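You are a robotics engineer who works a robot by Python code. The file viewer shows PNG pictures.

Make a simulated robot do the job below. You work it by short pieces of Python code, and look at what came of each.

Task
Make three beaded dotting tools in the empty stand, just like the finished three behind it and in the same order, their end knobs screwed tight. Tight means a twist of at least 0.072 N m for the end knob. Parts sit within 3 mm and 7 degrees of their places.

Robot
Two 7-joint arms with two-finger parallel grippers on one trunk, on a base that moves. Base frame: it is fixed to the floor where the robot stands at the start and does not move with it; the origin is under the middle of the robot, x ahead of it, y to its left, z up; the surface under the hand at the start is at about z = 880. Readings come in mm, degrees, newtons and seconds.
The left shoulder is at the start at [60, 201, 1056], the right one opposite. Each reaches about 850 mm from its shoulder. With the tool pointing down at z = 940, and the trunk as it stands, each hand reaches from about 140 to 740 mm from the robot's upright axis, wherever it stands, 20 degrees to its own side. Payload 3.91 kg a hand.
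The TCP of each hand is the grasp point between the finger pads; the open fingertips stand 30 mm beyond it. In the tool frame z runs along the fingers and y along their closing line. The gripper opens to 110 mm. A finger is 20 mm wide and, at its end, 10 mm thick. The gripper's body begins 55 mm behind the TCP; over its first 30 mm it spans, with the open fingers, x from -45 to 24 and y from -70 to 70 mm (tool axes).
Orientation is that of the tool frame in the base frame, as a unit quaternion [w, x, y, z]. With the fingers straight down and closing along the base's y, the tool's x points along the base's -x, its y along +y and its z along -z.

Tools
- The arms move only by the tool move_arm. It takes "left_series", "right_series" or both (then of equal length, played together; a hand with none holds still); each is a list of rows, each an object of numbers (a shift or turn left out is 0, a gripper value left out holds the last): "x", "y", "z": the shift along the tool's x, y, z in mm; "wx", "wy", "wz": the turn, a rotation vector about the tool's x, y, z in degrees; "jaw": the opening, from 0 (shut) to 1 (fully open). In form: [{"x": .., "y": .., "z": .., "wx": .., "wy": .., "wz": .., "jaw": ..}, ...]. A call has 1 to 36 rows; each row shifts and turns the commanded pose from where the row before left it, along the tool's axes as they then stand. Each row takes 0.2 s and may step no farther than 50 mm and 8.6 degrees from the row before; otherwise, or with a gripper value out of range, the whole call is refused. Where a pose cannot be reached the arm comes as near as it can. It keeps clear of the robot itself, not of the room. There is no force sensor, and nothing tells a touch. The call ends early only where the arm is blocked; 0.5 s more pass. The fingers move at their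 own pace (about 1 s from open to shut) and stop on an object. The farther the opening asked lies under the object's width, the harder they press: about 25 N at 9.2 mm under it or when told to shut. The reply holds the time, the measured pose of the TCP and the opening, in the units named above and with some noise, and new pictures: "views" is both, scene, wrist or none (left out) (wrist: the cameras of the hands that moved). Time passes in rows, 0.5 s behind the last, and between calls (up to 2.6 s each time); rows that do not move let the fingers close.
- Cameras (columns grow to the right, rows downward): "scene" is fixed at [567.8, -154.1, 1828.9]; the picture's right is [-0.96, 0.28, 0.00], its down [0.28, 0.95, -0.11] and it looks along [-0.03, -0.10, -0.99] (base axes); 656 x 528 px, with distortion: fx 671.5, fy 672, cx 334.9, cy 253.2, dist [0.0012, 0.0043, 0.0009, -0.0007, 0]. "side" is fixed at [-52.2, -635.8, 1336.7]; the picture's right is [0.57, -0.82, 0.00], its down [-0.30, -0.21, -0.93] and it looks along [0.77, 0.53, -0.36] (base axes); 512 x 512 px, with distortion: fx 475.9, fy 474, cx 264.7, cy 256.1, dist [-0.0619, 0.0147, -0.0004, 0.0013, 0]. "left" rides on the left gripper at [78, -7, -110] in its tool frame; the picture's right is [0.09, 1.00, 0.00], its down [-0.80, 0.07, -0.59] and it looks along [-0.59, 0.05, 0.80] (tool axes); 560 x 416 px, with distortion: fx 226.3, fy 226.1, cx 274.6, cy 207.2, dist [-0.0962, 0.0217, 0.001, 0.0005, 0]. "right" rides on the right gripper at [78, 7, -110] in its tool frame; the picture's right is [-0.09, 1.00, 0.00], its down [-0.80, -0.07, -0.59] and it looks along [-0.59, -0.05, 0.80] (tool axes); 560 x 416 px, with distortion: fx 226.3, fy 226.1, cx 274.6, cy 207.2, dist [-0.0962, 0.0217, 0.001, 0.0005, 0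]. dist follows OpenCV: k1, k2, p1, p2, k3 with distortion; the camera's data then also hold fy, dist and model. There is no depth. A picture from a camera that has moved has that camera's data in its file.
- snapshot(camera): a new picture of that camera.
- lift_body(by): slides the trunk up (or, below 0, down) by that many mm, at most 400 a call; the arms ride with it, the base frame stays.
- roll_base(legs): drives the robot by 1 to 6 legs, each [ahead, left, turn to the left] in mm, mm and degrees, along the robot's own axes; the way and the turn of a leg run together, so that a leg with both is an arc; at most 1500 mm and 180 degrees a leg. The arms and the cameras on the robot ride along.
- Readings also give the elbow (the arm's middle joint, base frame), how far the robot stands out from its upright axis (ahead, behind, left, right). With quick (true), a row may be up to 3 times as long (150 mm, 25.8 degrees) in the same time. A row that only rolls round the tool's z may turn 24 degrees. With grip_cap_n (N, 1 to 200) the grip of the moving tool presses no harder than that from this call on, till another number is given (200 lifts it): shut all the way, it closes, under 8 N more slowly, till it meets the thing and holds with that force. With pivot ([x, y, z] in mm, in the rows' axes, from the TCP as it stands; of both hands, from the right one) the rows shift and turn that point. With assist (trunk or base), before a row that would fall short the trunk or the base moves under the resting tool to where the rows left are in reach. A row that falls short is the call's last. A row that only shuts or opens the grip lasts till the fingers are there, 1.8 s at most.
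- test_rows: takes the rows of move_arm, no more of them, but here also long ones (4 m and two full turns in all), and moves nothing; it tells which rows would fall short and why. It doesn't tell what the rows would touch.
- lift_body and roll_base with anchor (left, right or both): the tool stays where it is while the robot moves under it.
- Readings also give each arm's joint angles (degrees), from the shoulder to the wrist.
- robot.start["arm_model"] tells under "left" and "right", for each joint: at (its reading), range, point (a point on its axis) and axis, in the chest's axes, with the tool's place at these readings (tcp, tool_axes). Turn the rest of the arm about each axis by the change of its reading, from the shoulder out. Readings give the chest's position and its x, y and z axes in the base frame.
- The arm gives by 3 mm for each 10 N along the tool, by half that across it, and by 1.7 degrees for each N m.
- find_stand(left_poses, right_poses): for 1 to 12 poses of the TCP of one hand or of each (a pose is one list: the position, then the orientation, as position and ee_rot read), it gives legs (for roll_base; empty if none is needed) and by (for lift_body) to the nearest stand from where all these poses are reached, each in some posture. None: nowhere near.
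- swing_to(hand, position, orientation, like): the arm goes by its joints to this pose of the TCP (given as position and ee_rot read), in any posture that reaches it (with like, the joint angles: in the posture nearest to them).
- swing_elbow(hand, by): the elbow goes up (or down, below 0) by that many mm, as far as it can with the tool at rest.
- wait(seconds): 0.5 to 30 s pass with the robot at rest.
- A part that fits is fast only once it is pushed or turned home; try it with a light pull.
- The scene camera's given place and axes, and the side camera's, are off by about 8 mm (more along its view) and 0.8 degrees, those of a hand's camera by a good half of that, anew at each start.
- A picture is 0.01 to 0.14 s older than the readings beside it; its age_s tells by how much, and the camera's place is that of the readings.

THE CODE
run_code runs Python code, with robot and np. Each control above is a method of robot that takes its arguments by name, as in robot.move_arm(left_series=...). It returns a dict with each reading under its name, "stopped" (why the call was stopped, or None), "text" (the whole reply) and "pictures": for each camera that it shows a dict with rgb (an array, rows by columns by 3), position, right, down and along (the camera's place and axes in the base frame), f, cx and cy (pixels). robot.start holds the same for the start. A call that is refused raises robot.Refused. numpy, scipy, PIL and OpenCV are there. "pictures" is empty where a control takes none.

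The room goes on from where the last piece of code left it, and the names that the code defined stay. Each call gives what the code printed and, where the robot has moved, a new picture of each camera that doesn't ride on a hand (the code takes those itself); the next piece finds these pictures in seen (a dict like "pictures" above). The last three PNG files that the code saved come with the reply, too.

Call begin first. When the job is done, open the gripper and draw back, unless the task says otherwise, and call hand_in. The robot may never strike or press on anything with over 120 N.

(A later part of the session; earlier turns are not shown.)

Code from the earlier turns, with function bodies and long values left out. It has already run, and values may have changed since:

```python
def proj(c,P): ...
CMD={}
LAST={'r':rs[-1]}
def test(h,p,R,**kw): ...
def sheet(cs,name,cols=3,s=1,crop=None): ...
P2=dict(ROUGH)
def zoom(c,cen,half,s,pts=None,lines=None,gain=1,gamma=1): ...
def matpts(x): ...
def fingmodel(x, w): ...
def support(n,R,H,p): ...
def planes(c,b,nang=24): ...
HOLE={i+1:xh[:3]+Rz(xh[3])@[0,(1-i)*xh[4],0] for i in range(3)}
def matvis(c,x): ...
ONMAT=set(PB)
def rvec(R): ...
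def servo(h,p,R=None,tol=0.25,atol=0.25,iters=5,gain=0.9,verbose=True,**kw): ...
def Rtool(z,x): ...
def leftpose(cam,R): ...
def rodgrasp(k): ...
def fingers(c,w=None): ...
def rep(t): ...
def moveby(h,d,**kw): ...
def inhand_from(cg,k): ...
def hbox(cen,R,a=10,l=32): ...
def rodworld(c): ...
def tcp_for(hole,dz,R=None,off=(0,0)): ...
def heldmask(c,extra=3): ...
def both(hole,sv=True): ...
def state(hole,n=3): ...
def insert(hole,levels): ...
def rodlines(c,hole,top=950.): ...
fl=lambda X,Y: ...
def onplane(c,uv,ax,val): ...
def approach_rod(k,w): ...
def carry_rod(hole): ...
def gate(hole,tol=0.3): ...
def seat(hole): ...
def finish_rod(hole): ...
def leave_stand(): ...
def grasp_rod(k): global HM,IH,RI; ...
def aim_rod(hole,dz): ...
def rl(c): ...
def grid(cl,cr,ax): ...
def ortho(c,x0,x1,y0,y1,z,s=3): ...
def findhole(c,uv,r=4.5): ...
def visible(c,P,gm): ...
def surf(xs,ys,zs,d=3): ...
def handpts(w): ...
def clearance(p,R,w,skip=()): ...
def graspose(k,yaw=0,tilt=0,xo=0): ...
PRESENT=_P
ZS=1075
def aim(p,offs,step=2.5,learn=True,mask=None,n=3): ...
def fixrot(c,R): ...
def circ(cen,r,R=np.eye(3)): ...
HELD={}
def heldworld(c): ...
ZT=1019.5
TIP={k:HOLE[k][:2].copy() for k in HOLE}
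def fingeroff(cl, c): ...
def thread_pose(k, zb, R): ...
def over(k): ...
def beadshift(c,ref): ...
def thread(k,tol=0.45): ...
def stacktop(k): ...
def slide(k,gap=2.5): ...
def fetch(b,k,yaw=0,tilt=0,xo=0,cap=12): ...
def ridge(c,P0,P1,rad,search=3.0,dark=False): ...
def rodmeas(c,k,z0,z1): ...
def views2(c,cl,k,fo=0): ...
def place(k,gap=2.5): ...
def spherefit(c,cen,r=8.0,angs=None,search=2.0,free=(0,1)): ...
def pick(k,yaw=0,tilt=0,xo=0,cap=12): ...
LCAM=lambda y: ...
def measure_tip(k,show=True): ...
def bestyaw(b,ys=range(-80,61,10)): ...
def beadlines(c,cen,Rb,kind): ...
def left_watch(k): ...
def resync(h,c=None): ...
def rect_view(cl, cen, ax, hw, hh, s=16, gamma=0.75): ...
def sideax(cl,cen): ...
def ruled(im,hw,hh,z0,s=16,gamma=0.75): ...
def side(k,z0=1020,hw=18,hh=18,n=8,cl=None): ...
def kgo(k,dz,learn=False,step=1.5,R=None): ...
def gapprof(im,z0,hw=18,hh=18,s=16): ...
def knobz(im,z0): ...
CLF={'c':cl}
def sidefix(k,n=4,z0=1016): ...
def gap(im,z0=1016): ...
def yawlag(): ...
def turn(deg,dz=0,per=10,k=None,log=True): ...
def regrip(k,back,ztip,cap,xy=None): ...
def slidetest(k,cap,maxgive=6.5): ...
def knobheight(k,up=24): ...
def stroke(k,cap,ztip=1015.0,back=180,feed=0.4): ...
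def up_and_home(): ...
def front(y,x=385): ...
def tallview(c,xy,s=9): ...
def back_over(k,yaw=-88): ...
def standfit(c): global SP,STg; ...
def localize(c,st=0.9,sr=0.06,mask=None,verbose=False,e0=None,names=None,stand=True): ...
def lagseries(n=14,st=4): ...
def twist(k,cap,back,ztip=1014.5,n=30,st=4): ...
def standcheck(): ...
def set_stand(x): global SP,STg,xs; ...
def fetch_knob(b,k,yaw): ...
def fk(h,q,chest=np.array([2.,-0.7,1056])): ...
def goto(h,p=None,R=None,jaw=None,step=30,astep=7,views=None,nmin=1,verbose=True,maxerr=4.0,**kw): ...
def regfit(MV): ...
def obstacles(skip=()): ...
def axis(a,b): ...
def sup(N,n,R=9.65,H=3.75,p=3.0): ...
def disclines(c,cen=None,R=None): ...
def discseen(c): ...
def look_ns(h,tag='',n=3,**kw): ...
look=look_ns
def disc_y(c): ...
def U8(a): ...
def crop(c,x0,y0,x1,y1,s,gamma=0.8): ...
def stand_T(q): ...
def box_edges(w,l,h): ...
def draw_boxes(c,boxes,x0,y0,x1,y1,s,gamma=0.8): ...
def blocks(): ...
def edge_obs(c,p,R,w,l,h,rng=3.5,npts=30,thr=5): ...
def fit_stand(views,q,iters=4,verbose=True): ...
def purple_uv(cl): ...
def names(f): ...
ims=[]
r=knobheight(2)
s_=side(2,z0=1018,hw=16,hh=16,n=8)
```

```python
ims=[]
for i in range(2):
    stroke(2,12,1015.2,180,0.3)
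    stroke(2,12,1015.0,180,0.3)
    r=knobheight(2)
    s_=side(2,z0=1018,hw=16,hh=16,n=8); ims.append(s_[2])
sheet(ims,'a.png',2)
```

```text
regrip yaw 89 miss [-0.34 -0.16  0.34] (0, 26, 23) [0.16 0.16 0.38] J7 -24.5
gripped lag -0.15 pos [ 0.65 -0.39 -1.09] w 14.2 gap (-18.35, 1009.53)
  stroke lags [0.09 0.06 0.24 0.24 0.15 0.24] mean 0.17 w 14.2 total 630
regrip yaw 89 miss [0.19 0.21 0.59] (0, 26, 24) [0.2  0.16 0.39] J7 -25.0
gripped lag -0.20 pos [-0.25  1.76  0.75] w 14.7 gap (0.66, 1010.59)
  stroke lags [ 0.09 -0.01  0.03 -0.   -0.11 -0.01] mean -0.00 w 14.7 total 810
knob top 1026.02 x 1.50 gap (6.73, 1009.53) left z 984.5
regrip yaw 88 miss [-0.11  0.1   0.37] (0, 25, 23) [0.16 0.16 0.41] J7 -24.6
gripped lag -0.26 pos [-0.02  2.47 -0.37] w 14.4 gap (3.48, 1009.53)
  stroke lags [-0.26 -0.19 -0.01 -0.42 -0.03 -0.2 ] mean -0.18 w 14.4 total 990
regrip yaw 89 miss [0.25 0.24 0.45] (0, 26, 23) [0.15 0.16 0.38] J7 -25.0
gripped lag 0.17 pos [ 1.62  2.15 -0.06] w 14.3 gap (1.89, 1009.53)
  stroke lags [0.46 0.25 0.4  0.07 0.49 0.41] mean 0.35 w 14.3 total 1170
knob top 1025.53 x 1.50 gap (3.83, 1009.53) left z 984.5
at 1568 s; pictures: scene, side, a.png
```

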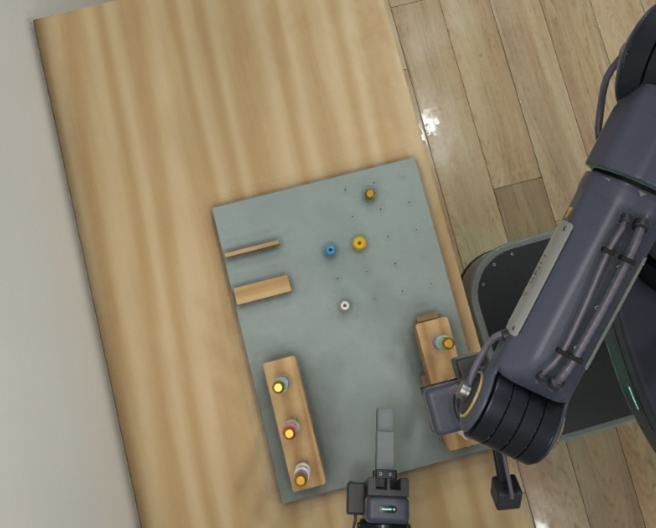

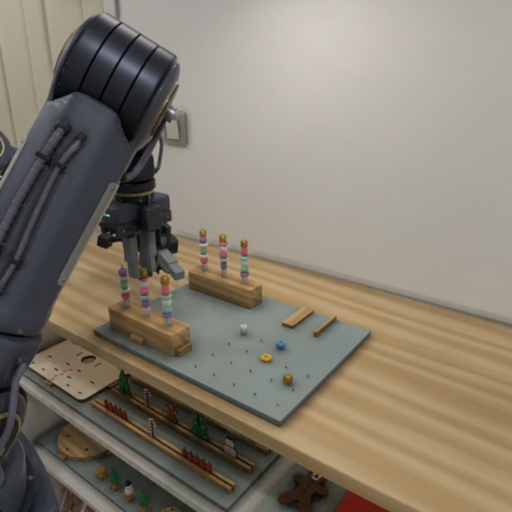

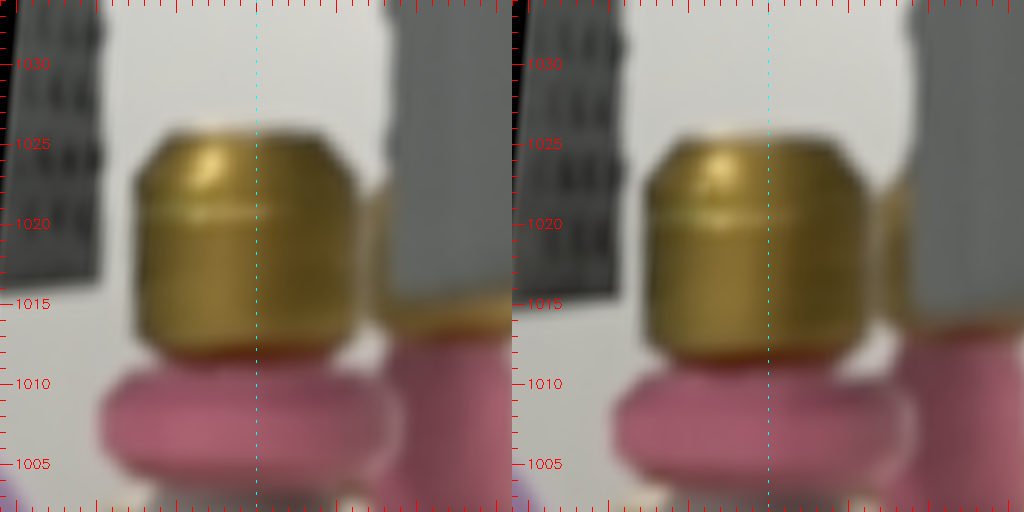

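```python
ims=[]
for i in range(3):
    stroke(2,15,1014.6,180,0.2)
    r=knobheight(2)
    s_=side(2,z0=1018,hw=16,hh=16,n=8); ims.append(s_[2])
sheet(ims,'a.png',3)
```

```text
regrip yaw 89 miss [-0.44 -0.04 -0.31] (0, 25, 23) [0.15 0.17 0.41] J7 -24.6
gripped lag 0.11 pos [-0.42  1.89  0.04] w 14.5 gap (1.04, 1009.53)
  stroke lags [ 0.11 -0.08  0.21  0.01  0.07 -0.18] mean 0.02 w 13.8 total 1350
knob top 1025.32 x 1.50 gap (2.79, 1009.53) left z 984.5
regrip yaw 89 miss [ 0.   -0.12  0.53] (0, 25, 24) [0.15 0.16 0.41] J7 -24.8
gripped lag 0.53 pos [1.14 1.16 1.96] w 13.8 gap (1.05, 1009.53)
  stroke lags [0.46 0.46 0.33 0.33 0.25 0.35] mean 0.37 w 14.0 total 1530
knob top 1025.10 x 1.38 gap (1.6, 1009.53) left z 984.5
regrip yaw 89 miss [-0.4  -0.34 -0.2 ] (0, 26, 24) [0.16 0.18 0.38] J7 -24.8
gripped lag 0.33 pos [-1.1   1.25  1.16] w 14.4 gap (1.16, 1009.53)
  stroke lags [0.44 0.52 0.5  0.38 0.24 0.69] mean 0.46 w 14.2 total 1710
knob top 1025.09 x 1.44 gap (1.58, 1009.53) left z 984.5
at 1624 s; pictures: scene, side, a.png
```

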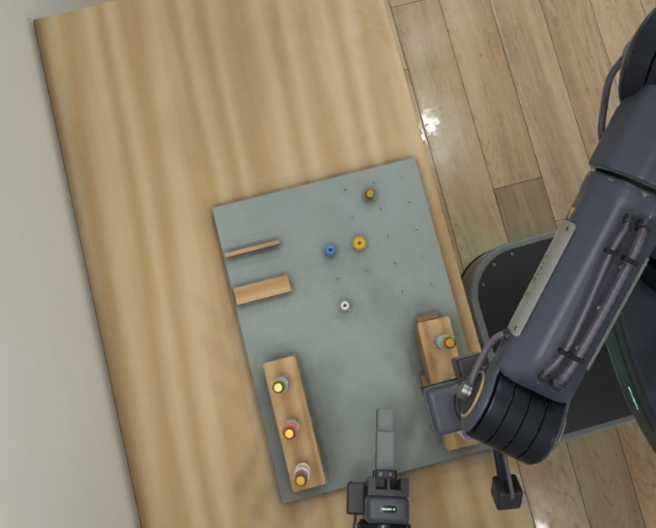

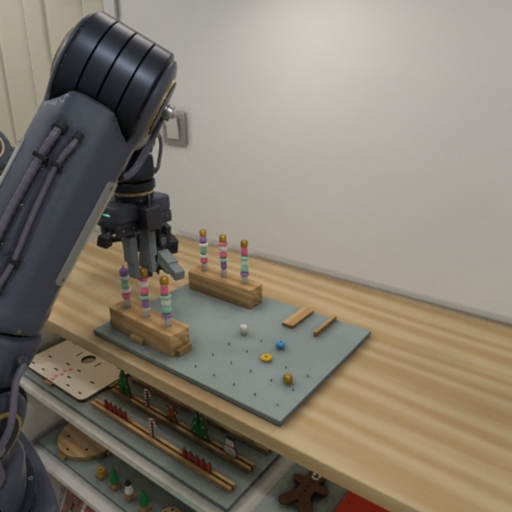

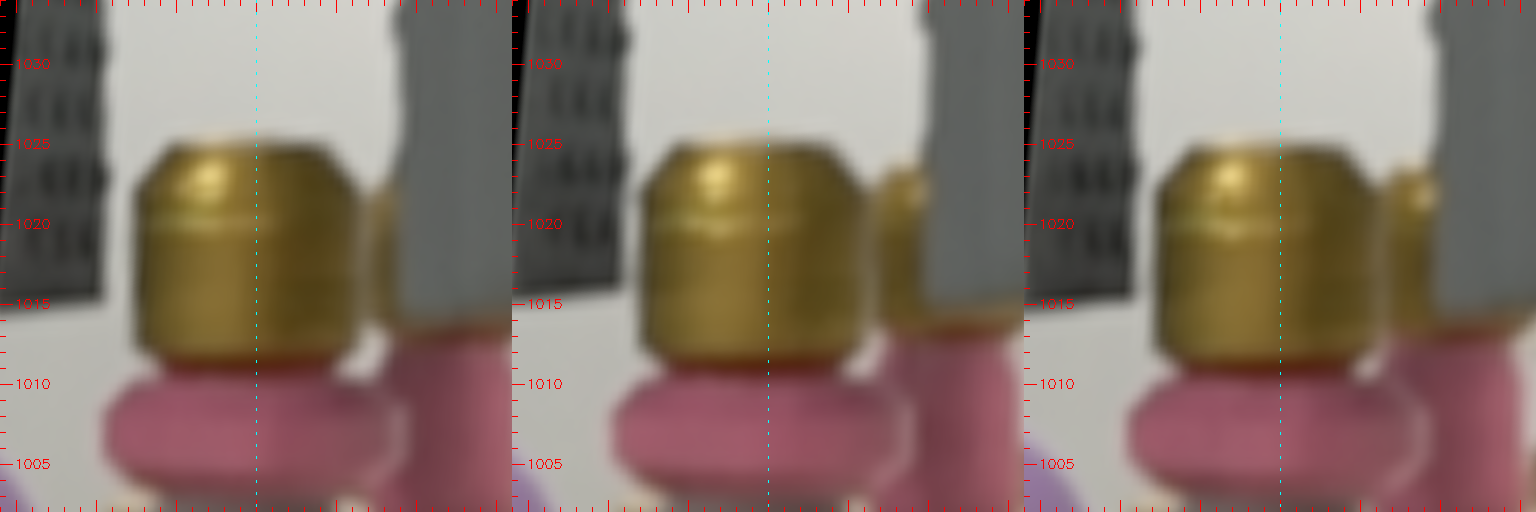

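```python
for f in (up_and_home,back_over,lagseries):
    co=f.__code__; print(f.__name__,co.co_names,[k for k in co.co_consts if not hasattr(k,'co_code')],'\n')
up_and_home()
x=standcheck(); set_stand(x[0])
```

```text
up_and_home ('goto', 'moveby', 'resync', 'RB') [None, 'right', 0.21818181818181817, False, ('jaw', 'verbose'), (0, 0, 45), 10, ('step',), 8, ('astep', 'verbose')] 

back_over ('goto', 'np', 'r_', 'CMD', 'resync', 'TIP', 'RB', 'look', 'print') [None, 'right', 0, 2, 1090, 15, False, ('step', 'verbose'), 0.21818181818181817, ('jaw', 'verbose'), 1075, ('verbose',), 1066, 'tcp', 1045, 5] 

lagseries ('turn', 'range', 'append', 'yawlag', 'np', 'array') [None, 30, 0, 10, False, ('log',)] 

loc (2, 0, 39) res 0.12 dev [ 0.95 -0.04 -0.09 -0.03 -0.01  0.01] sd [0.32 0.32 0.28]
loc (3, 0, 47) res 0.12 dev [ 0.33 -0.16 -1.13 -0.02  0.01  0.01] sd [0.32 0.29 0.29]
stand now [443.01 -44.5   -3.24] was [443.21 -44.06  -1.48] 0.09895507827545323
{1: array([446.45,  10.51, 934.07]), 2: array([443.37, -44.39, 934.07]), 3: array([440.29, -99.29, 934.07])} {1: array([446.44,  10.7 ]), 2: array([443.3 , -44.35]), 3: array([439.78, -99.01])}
at 1632 s; pictures: scene, side
```

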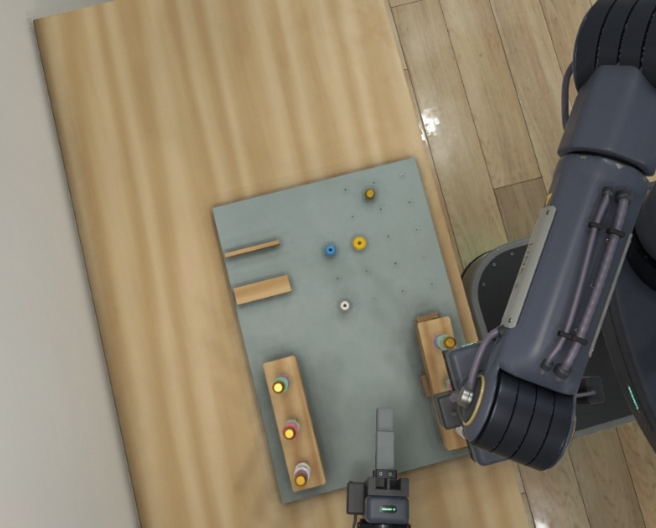

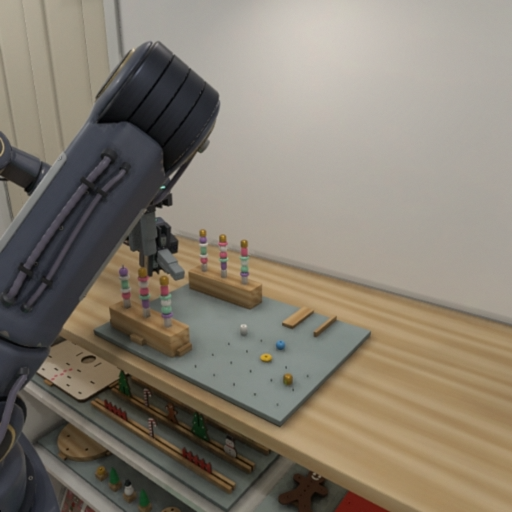

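```python
back_over(2)
Rc=CMD['right'][1]; yaw=np.degrees(np.arctan2(-Rc[1,0],-Rc[0,0])); print(CMD['right'][0],yaw)
r=twist(2,23,89-yaw,ztip=1014.3)
r=knobheight(2)
s_=side(2,z0=1018,hw=16,hh=16,n=8); sheet([s_[2]],'a.png',1)
```

```text
[ 443.03  -44.94 1065.75]
[ 443.3   -44.35 1045.  ] -1.4533800248437707
regrip yaw 89 miss [-0.19  0.28  0.7 ] (0, 25, 23) [0.18 0.16 0.37] J7 -25.3
gripped lag -0.04 pos [0.04 0.6  0.62] w 13.8 gap (0.28, 1009.53)
  gripped -0.343 open -0.059 deg -> twist 0.167 +- 0.022 N m; halves 0.127 0.207
knob top 1024.96 x 1.50 gap (1.9, 1009.53) left z 984.5
at 1689 s; pictures: scene, side, a.png
```

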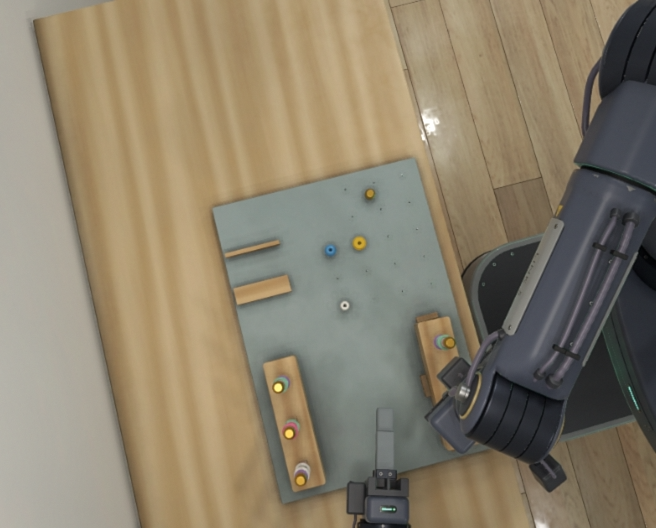

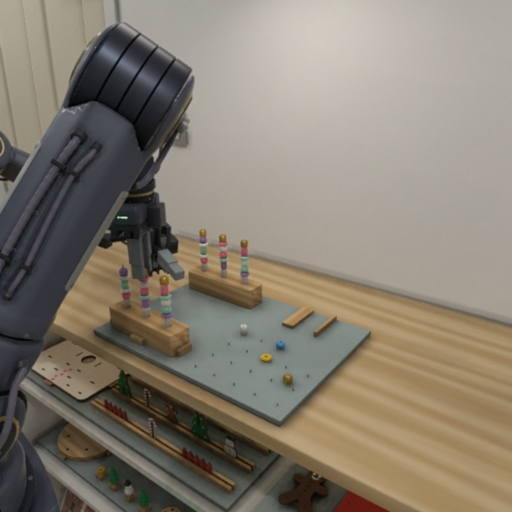

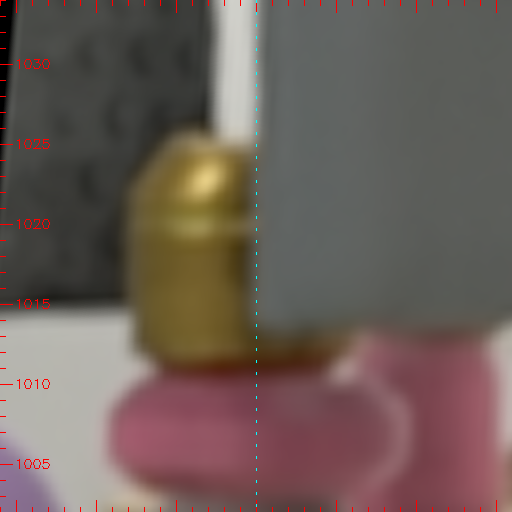

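```python
up_and_home()
print(CMD['right'][0])
for yaw in (50,60,70,80):
    g=graspose('knobA',yaw); print(yaw,clearance(g[0],g[1],30,['knobA']), test('right',np.r_[g[0][:2],ZS+10],g[1]), test('right',g[0],g[1]))
print(P2['knobA'],ONMAT,PRESENT)
```

```text
[ 442.83  -42.61 1089.59]
50 [(1.3, 'pin'), (81.9, 'yd')] every row is in reach every row is in reach
60 [(4.8, 'pin'), (82.1, 'yd')] every row is in reach every row is in reach
70 [(7.9, 'pin'), (79.2, 'blue')] every row is in reach every row is in reach
80 [(8.4, 'pin'), (76.2, 'blue')] every row is in reach every row is in reach
[ 467.78 -320.89  900.44] {'yd', 'blue'} {'yd', 'wcyl', 'knobA', 'blue'}
at 1692 s; pictures: scene, side
```

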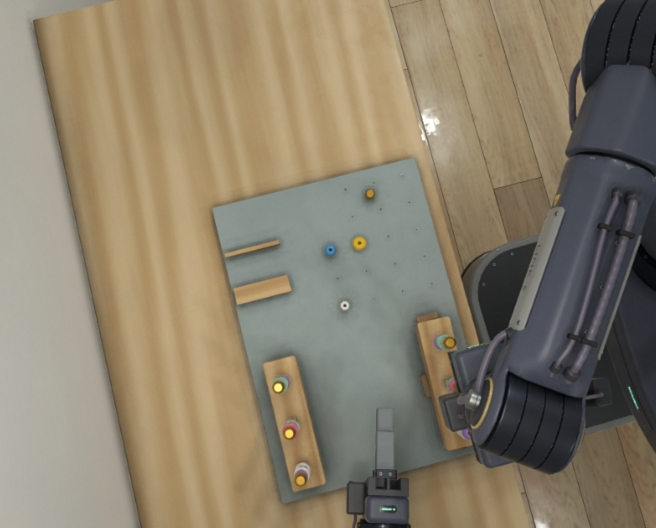

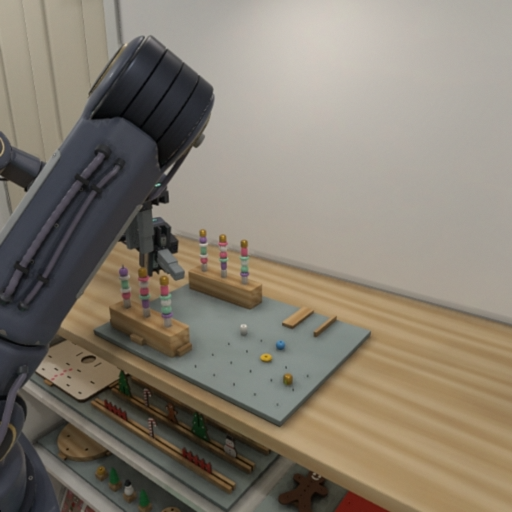

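```python
g=graspose('knobA',75)
goto('right',np.r_[g[0][:2],1085],g[1],step=30)
goto('right',np.r_[g[0][:2],965],g[1],jaw=30/110,step=25)
c=look('right',n=8,verbose=True)
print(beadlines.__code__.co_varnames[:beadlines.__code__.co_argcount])
uv=proj(c,P2['knobA'])
sheet([zoom(c,uv,22,14,lines=beadlines(c,'k',P2['knobA'],np.eye(3)),gamma=0.7)],'a.png',1)
```

```text
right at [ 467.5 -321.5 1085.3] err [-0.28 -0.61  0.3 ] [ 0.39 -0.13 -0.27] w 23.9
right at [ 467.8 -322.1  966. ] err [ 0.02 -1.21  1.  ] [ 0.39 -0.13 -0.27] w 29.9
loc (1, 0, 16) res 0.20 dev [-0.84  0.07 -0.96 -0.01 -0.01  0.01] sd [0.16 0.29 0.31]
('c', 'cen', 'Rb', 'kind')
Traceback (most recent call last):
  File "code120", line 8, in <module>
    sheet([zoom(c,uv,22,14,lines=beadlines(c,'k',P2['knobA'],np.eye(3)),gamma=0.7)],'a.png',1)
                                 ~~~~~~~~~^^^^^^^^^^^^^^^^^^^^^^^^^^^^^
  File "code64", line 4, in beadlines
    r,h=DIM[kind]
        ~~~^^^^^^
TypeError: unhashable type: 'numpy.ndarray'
at 1697 s; pictures: scene, side
```

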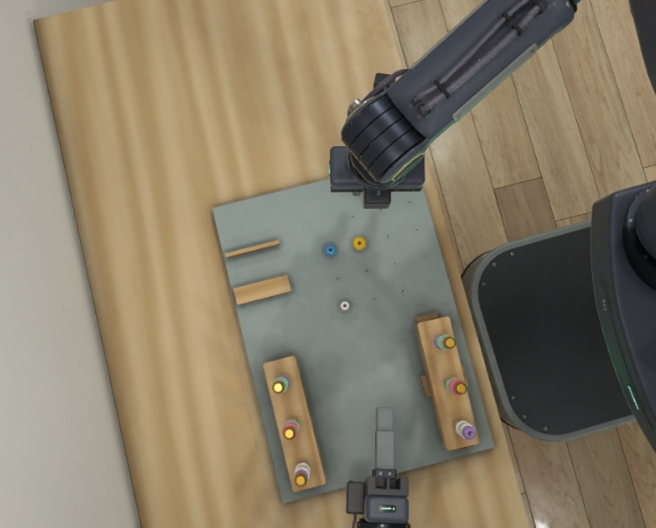

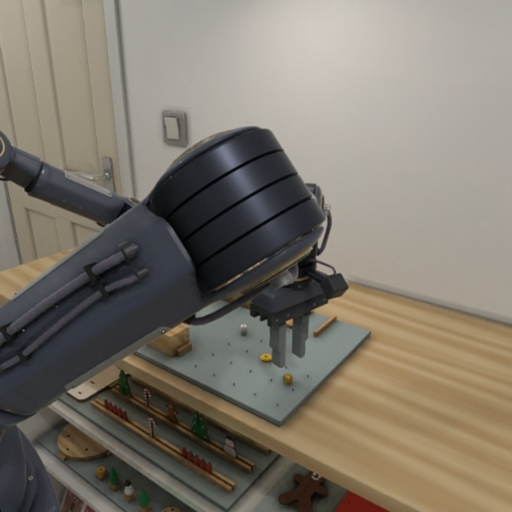

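```python
sheet([zoom(c,uv,22,14,lines=beadlines(c,P2['knobA'],np.eye(3),'k'),gamma=0.7)],'a.png',1)
print(P2['knobA'])
```

```text
[ 467.78 -320.89  900.44]
at 1697 s; pictures: a.png
```

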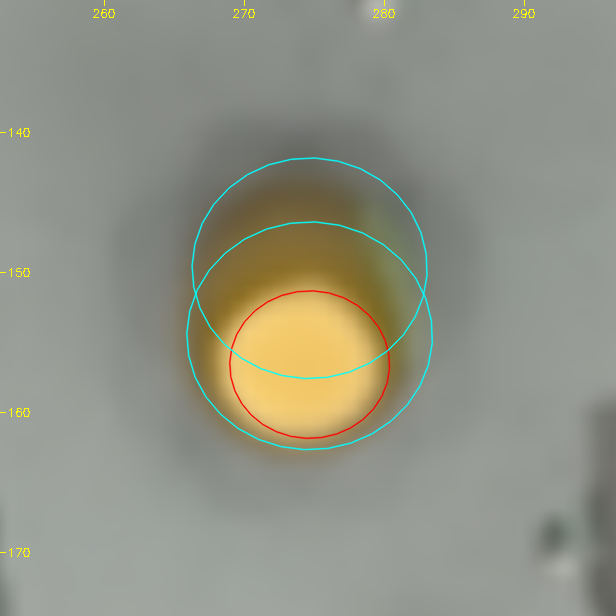

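```python
goto('right',np.r_[g[0][:2],1075],g[1],step=30)
r=fetch_knob('knobA',1,75)
print(HELD['t'],TIP[1],HOLE[1],CMD['right'][0],CMD['left'][0])
```

```text
right at [ 467.8 -322.5 1075.3] err [ 0.02 -1.61  0.3 ] [ 0.39 -0.13 -0.27] w 29.9
knobA clearance [(9.2, 'pin'), (77.6, 'blue')]
  at bead, miss [-0.37 -0.65 -0.02] tries 3 (0, 0, 13) [0.21 0.9  0.32]
  width 14.7 in hand [-1.02 -0.1  25.68]
14.7
loc (3, 35, 37) res 0.19 dev [ 1.53 -1.58 -0.43  0.02 -0.01  0.01] sd [0.16 0.17 0.28]
miss [-0.23 -0.1   0.6 ]
[np.float64(0.5472393002324512), np.float64(-1.0027689708439962)]
[-1.02  0.05 25.68] [446.44  10.7 ] [446.45  10.51 934.07] [ 444.13   10.33 1058.43] [543.75  41.31 984.55]
at 1725 s; pictures: scene, side, a.png, b.png
```

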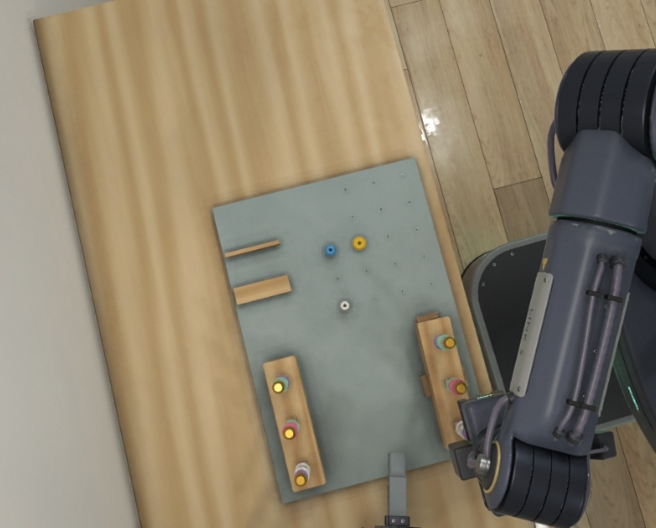

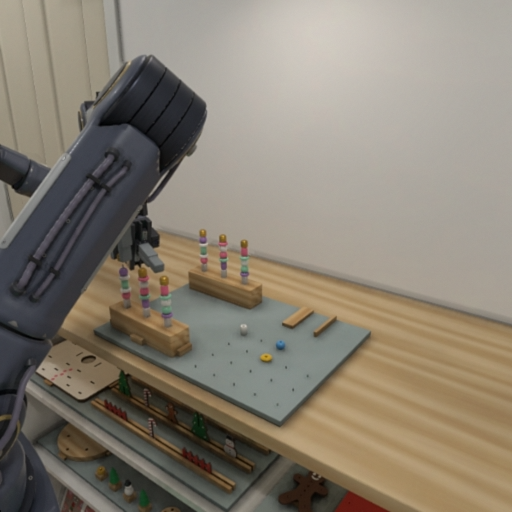

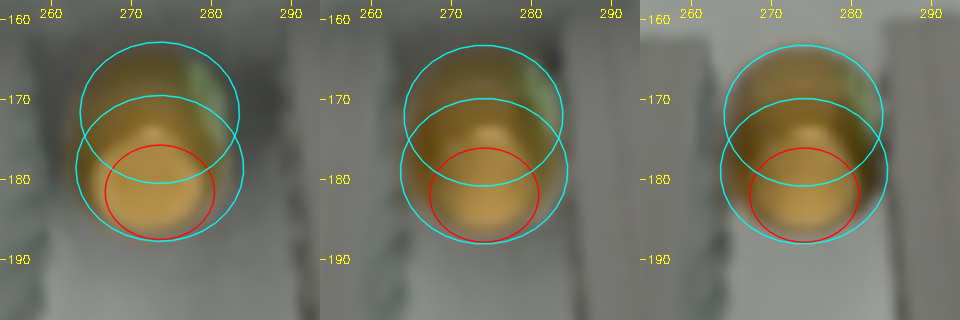

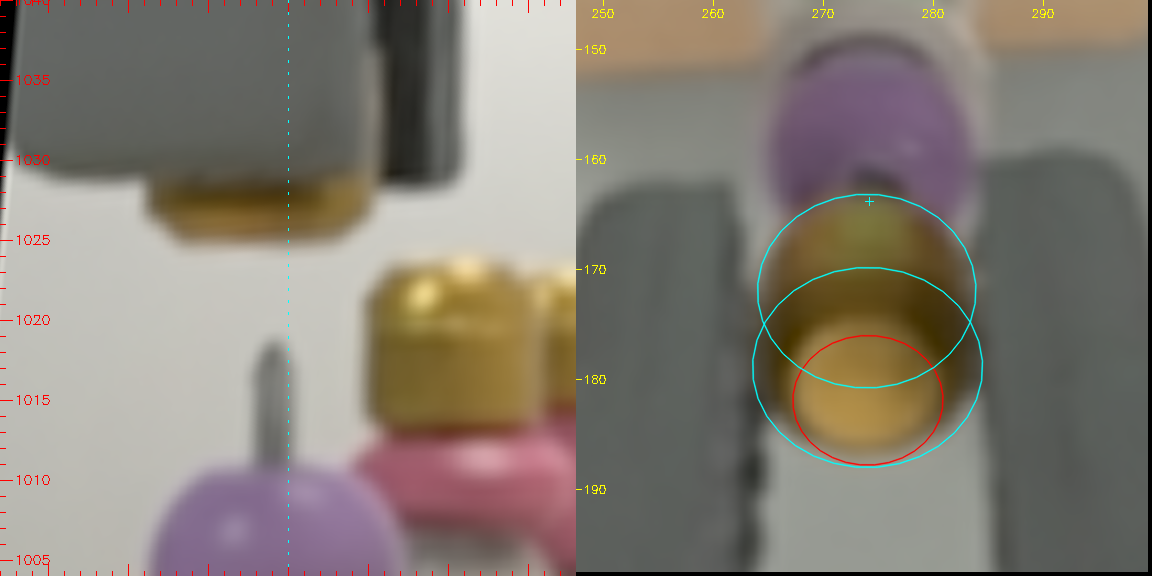

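```python
HELD['t'][0]=-0.3
kgo(1,22,learn=True,step=6)
c=look('right',n=10,verbose=True)
P=np.array([np.r_[TIP[1],z] for z in (1011,1015,1019.5)])
uv=proj(c,P)
sheet([zoom(c,(274,160),24,16,pts=uv,lines=beadlines(c,*heldworld(c),'k'),gamma=0.7)],'a.png',1)
```

```text
loc (3, 37, 38) res 0.19 dev [ 0.68  0.26 -0.41  0.03 -0.    0.07] sd [0.18 0.18 0.3 ]
at 1726 s; pictures: scene, side, a.png
```

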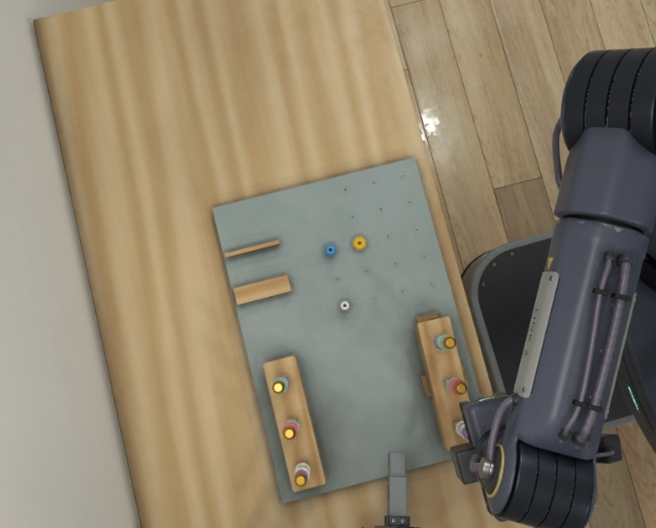

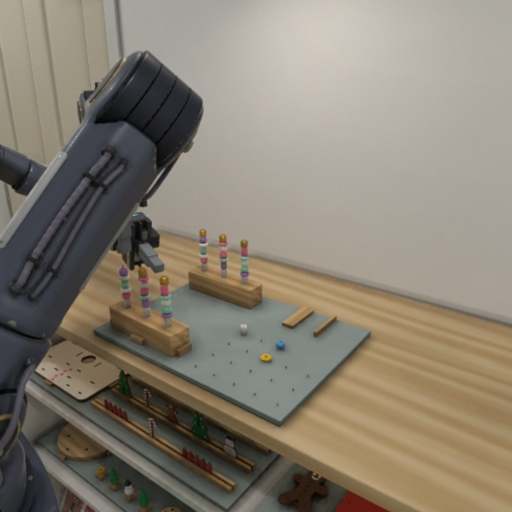

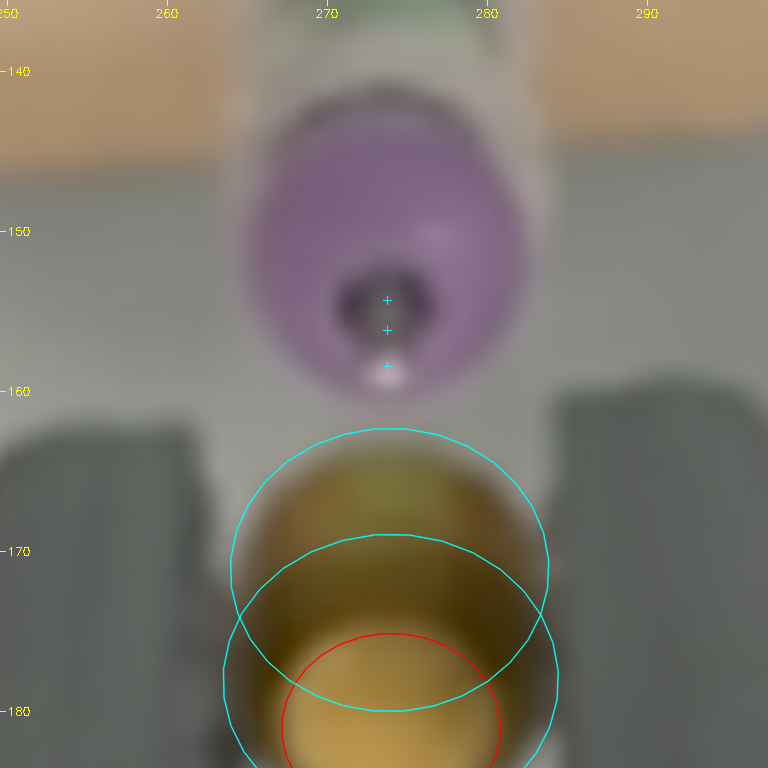

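```python
r=kgo(1,12,learn=True,step=5); r=kgo(1,6,learn=True,step=4); r=kgo(1,3,learn=True); r=kgo(1,1.5,learn=True)
c=look('right',n=6,verbose=True); print(heldworld(c)[0]-np.r_[TIP[1],ZT+7.5], np.round(HELD['offs'],2))
s_=side(1,z0=1020,n=8); CLF['c']=s_[0]
sheet([s_[2]],'a.png',1)
```

```text
loc (3, 35, 36) res 0.16 dev [ 0.25 -0.24  0.52  0.01  0.    0.01] sd [0.16 0.16 0.27]
[ 0.37 -0.15  1.83] [[-0.87 -0.   -0.26]
 [-1.45 -0.35 -0.23]
 [-0.94 -0.12 -0.75]
 [-1.32 -0.3  -0.29]
 [-0.89  0.   -0.32]
 [-0.76 -0.46 -0.4 ]
 [-1.44  0.22 -0.61]
 [-1.51 -0.1  -0.75]]
at 1731 s; pictures: scene, side, a.png
```

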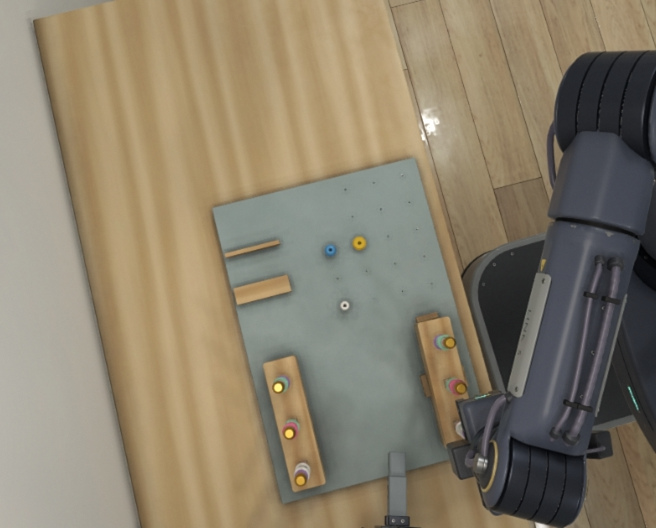

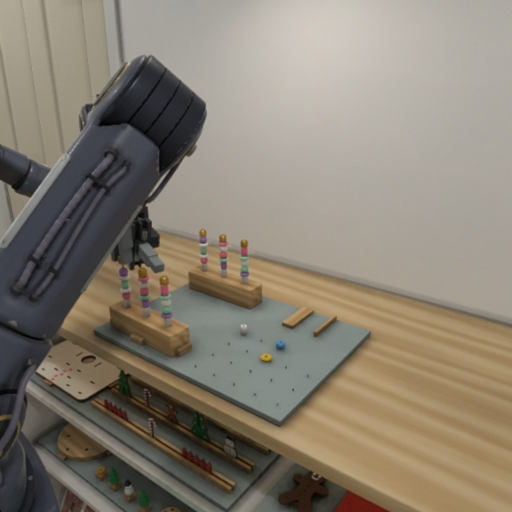

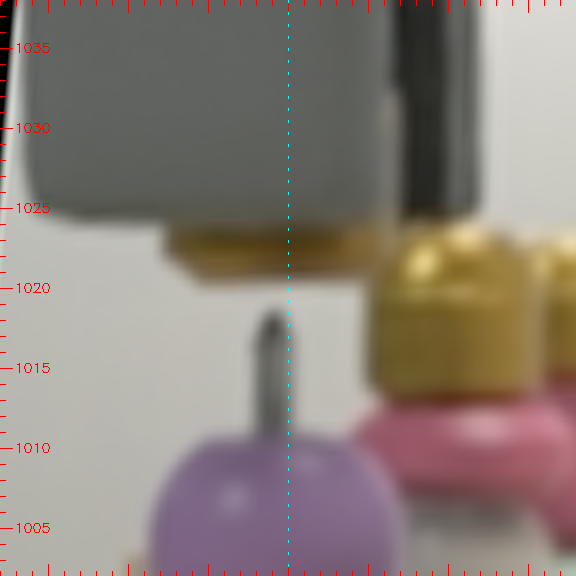

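```python
ims=[]
for dz in (-0.5,-2.5,-4.5,-6.0,-7.0,-7.9):
    c,m=kgo(1,dz)
    s_=side(1,z0=1018,hw=14,hh=12,n=4); ims.append(s_[2])
    print(dz,'miss',m.round(2),'w',LAST['r']['right_width'])
    if m[2]>1.1: break
sheet(ims,'a.png',3)
```

```text
-0.5 miss [ 0.   -0.32  0.45] w 14.7
-2.5 miss [-0.29 -0.02  0.54] w 14.7
-4.5 miss [-0.57  0.3   0.56] w 14.7
-6.0 miss [-0.56 -0.13  0.46] w 14.7
-7.0 miss [-0.53  0.39  0.79] w 14.7
-7.9 miss [-0.64  0.13  1.51] w 14.7
at 1738 s; pictures: scene, side, a.png
```

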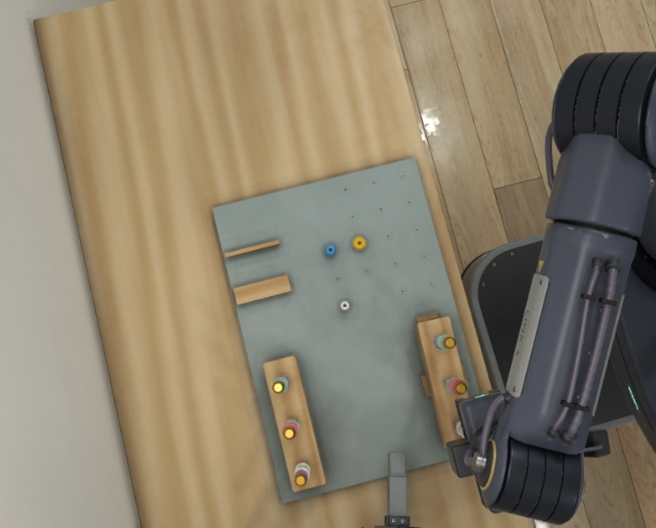

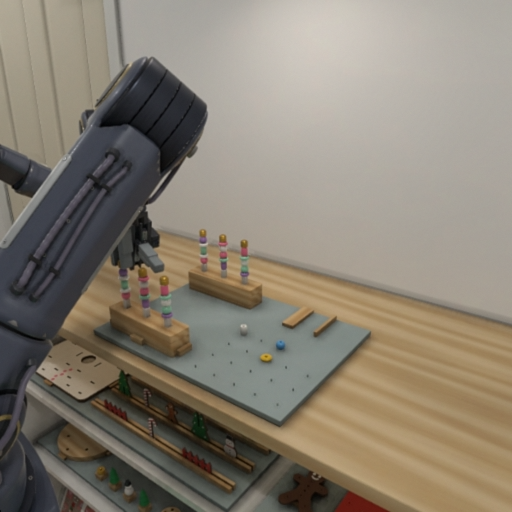

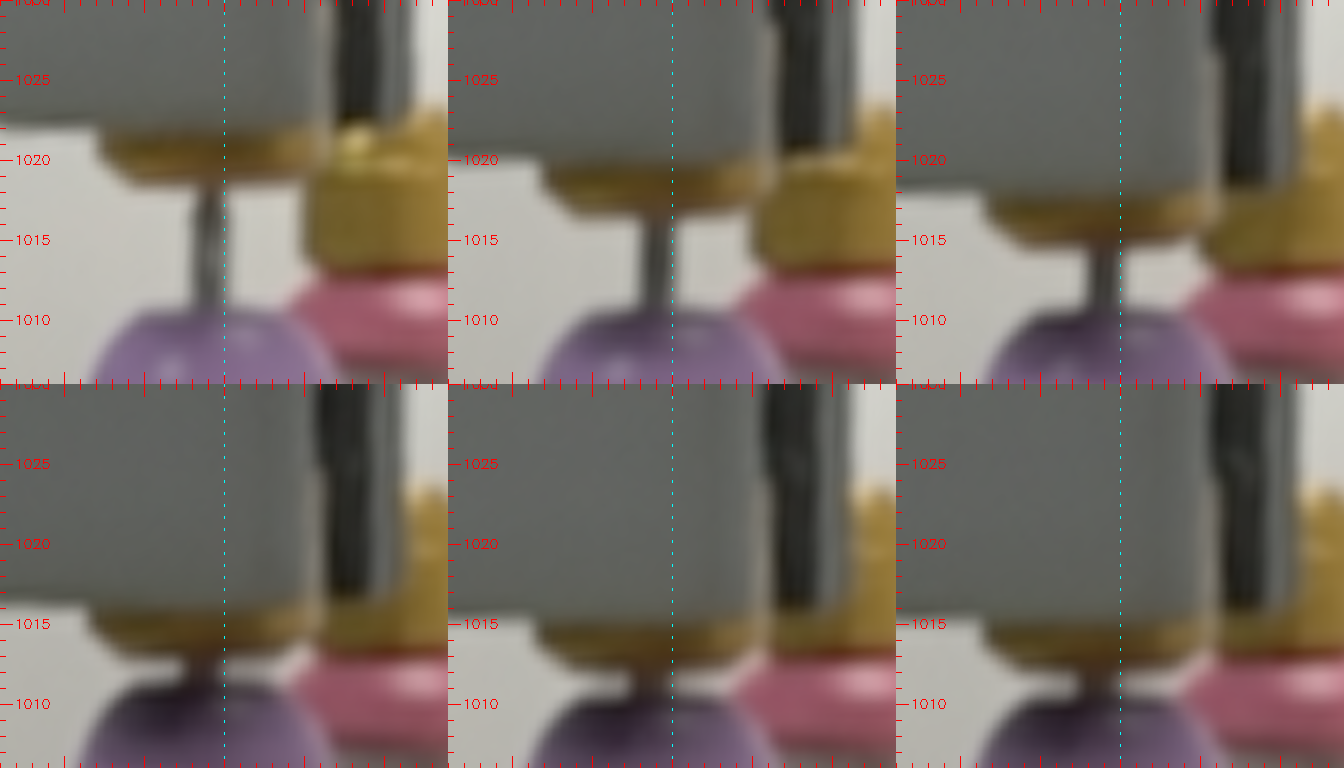

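```python
moveby('right',np.array([0.6,0,0.2]),step=1,verbose=False)
HELD['turned']=0; ims=[]
r=turn(45,k=1); r=turn(45,k=1); s_=side(1,z0=1018,hw=16,hh=16,n=4); ims.append(s_[2])
print(LAST['r']['right_joint angles'])
r=stroke(1,12,1015.7,180,0.3)
r=knobheight(1); s_=side(1,z0=1018,hw=16,hh=16,n=8); ims.append(s_[2])
sheet(ims,'a.png',2)
```

```text
turned   45 J7  104.2 lag -0.04 pos [-0.43  0.02  1.89] w 14.7 gap (9.02, 1011.03)
turned   90 J7  145.3 lag 0.05 pos [-1.49  0.01  2.42] w 14.7 gap (13.16, 1011.03)
[-17.2, 38.3, 27.0, 85.6, -32.7, 75.7, 145.3]
regrip yaw 88 miss [ 0.08 -0.18  0.6 ] (0, 26, 25) [0.15 0.39 0.55] J7 -21.0
gripped lag -0.10 pos [0.69 0.34 0.23] w 14.5 gap (5.28, 1011.34)
  stroke lags [-0.04  0.07  0.1   0.25  0.08  0.07] mean 0.09 w 14.5 total 270
knob top 1026.15 x 1.25 gap (6.26, 1010.84) left z 986.4
at 1762 s; pictures: scene, side, a.png
```

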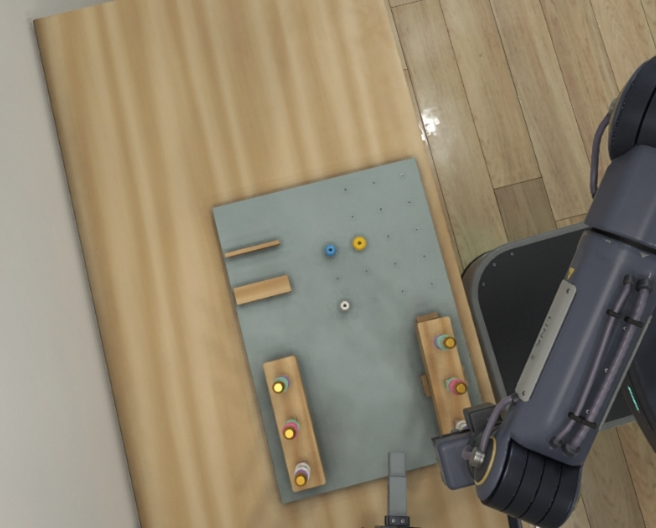

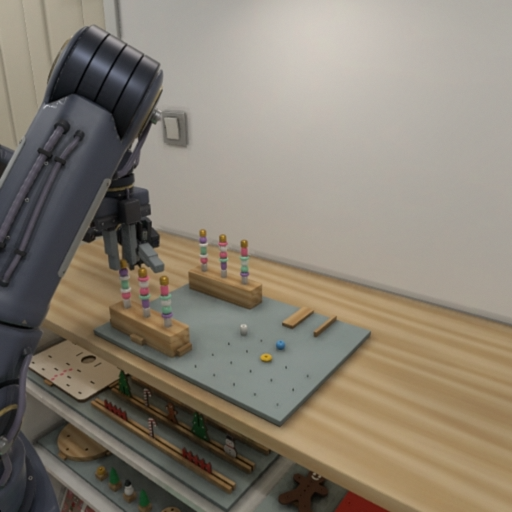

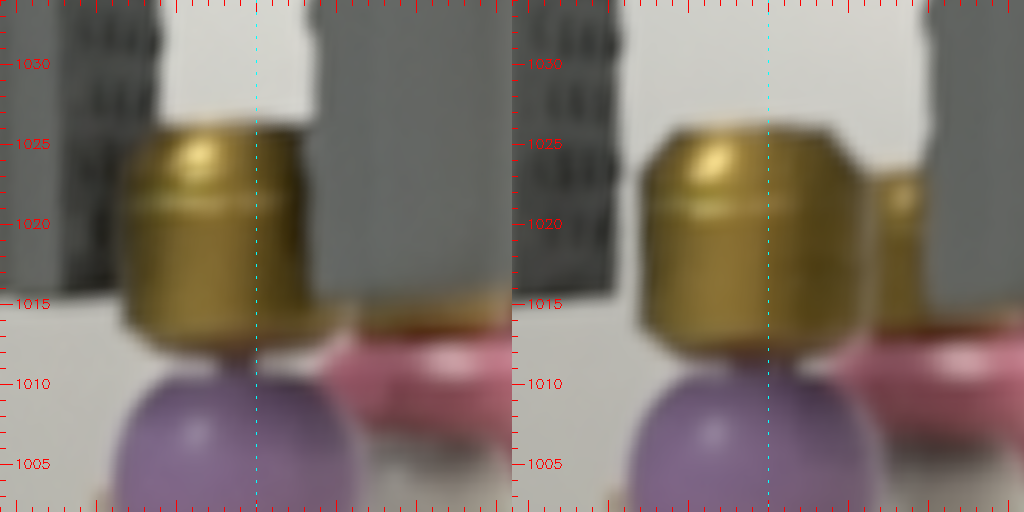

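```python
ims=[]
for i in range(3):
    stroke(1,12,1015.2-0.3*i,180,0.3)
    stroke(1,12,1015.0-0.3*i,180,0.3)
    r=knobheight(1)
    s_=side(1,z0=1018,hw=16,hh=16,n=8); ims.append(s_[2])
sheet(ims,'a.png',3)
```

```text
regrip yaw 88 miss [-0.21  0.72 -0.63] (0, 25, 27) [0.15 0.4  0.53] J7 -20.7
gripped lag 0.11 pos [-0.07  1.89  0.74] w 14.5 gap (3.59, 1011.41)
  stroke lags [ 0.03  0.27 -0.08  0.09  0.07  0.22] mean 0.10 w 14.5 total 450
regrip yaw 88 miss [-0.02  0.2   0.45] (0, 25, 28) [0.15 0.4  0.54] J7 -20.9
gripped lag 0.17 pos [-0.4   1.15  1.75] w 14.4 gap (1.31, 1010.66)
  stroke lags [0.06 0.11 0.14 0.11 0.02 0.04] mean 0.08 w 14.4 total 630
knob top 1025.65 x 1.25 gap (-0.24, 1009.53) left z 986.4
regrip yaw 89 miss [0.31 0.27 0.77] (0, 25, 26) [0.15 0.39 0.54] J7 -20.8
gripped lag -0.05 pos [-0.93 -1.47  1.05] w 14.2 gap (-0.24, 1009.53)
  stroke lags [0.3  0.25 0.28 0.22 0.36 0.39] mean 0.30 w 14.2 total 810
regrip yaw 89 miss [ 0.21 -0.04  0.75] (0, 27, 27) [0.15 0.37 0.54] J7 -20.6
gripped lag 0.06 pos [-1.34  1.29  0.94] w 14.5 gap (-0.11, 1009.53)
  stroke lags [0.24 0.3  0.19 0.07 0.45 0.25] mean 0.25 w 14.4 total 990
knob top 1025.54 x 1.56 gap (-0.09, 1009.53) left z 985.2
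regrip yaw 89 miss [0.25 0.22 0.19] (0, 26, 27) [0.15 0.36 0.54] J7 -20.9
gripped lag 0.14 pos [-0.64  1.43 -0.02] w 14.1 gap (-0.19, 1009.53)
  stroke lags [0.2  0.32 0.26 0.06 0.39 0.41] mean 0.27 w 14.1 total 1170
regrip yaw 88 miss [-0.55 -0.04 -0.21] (0, 25, 28) [0.15 0.38 0.53] J7 -20.8
gripped lag 0.14 pos [0.86 1.37 0.19] w 14.4 gap (0.0, 1009.53)
  stroke lags [0.36 0.28 0.34 0.3  0.06 0.07] mean 0.23 w 14.0 total 1350
knob top 1025.10 x 1.50 gap (-0.0, 1009.53) left z 985.2
at 1863 s; pictures: scene, side, a.png
```

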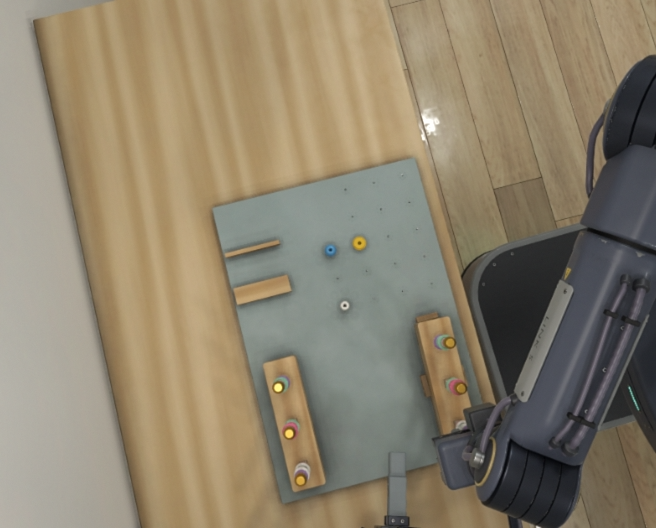

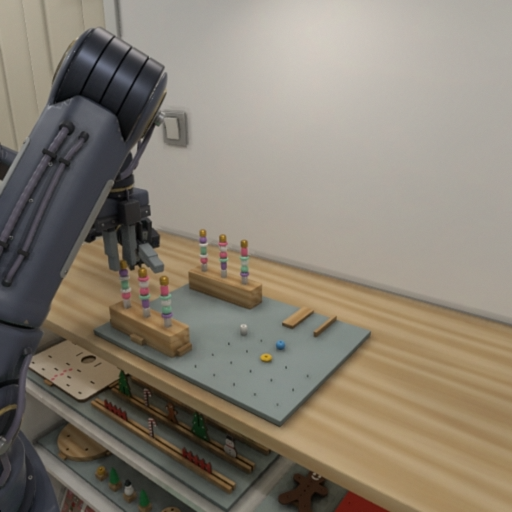

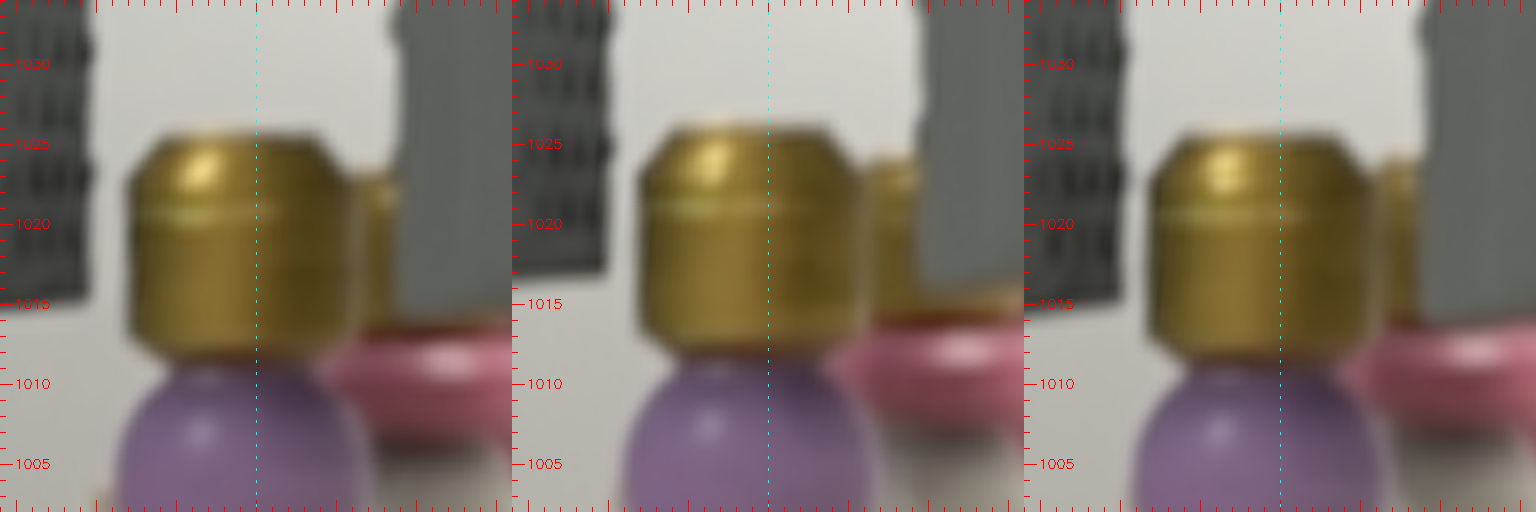

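```python
ims=[]; 
for i in range(2):
    stroke(1,15,1014.2,180,0.2)
    r=knobheight(1)
    s_=side(1,z0=1018,hw=16,hh=16,n=8); ims.append(s_[2])
sheet(ims,'a.png',3)
```

```text
regrip yaw 88 miss [-0.14 -0.16  0.07] (0, 25, 27) [0.15 0.38 0.53] J7 -20.7
gripped lag 0.17 pos [ 1.12 -0.15  0.23] w 13.6 gap (-0.0, 1009.53)
  stroke lags [0.13 0.07 0.27 0.24 0.18 0.1 ] mean 0.16 w 13.7 total 1530
knob top 1024.91 x 1.50 gap (-0.0, 1009.53) left z 985.2
regrip yaw 89 miss [0.2  0.08 0.3 ] (0, 27, 28) [0.15 0.39 0.58] J7 -21.0
gripped lag 0.02 pos [0.7  0.22 0.33] w 13.9 gap (0.02, 1009.53)
  stroke lags [0.19 0.25 0.48 0.39 0.23 0.32] mean 0.31 w 14.2 total 1710
knob top 1024.83 x 1.56 gap (-0.0, 1009.53) left z 985.2
at 1899 s; pictures: scene, side, a.png
```

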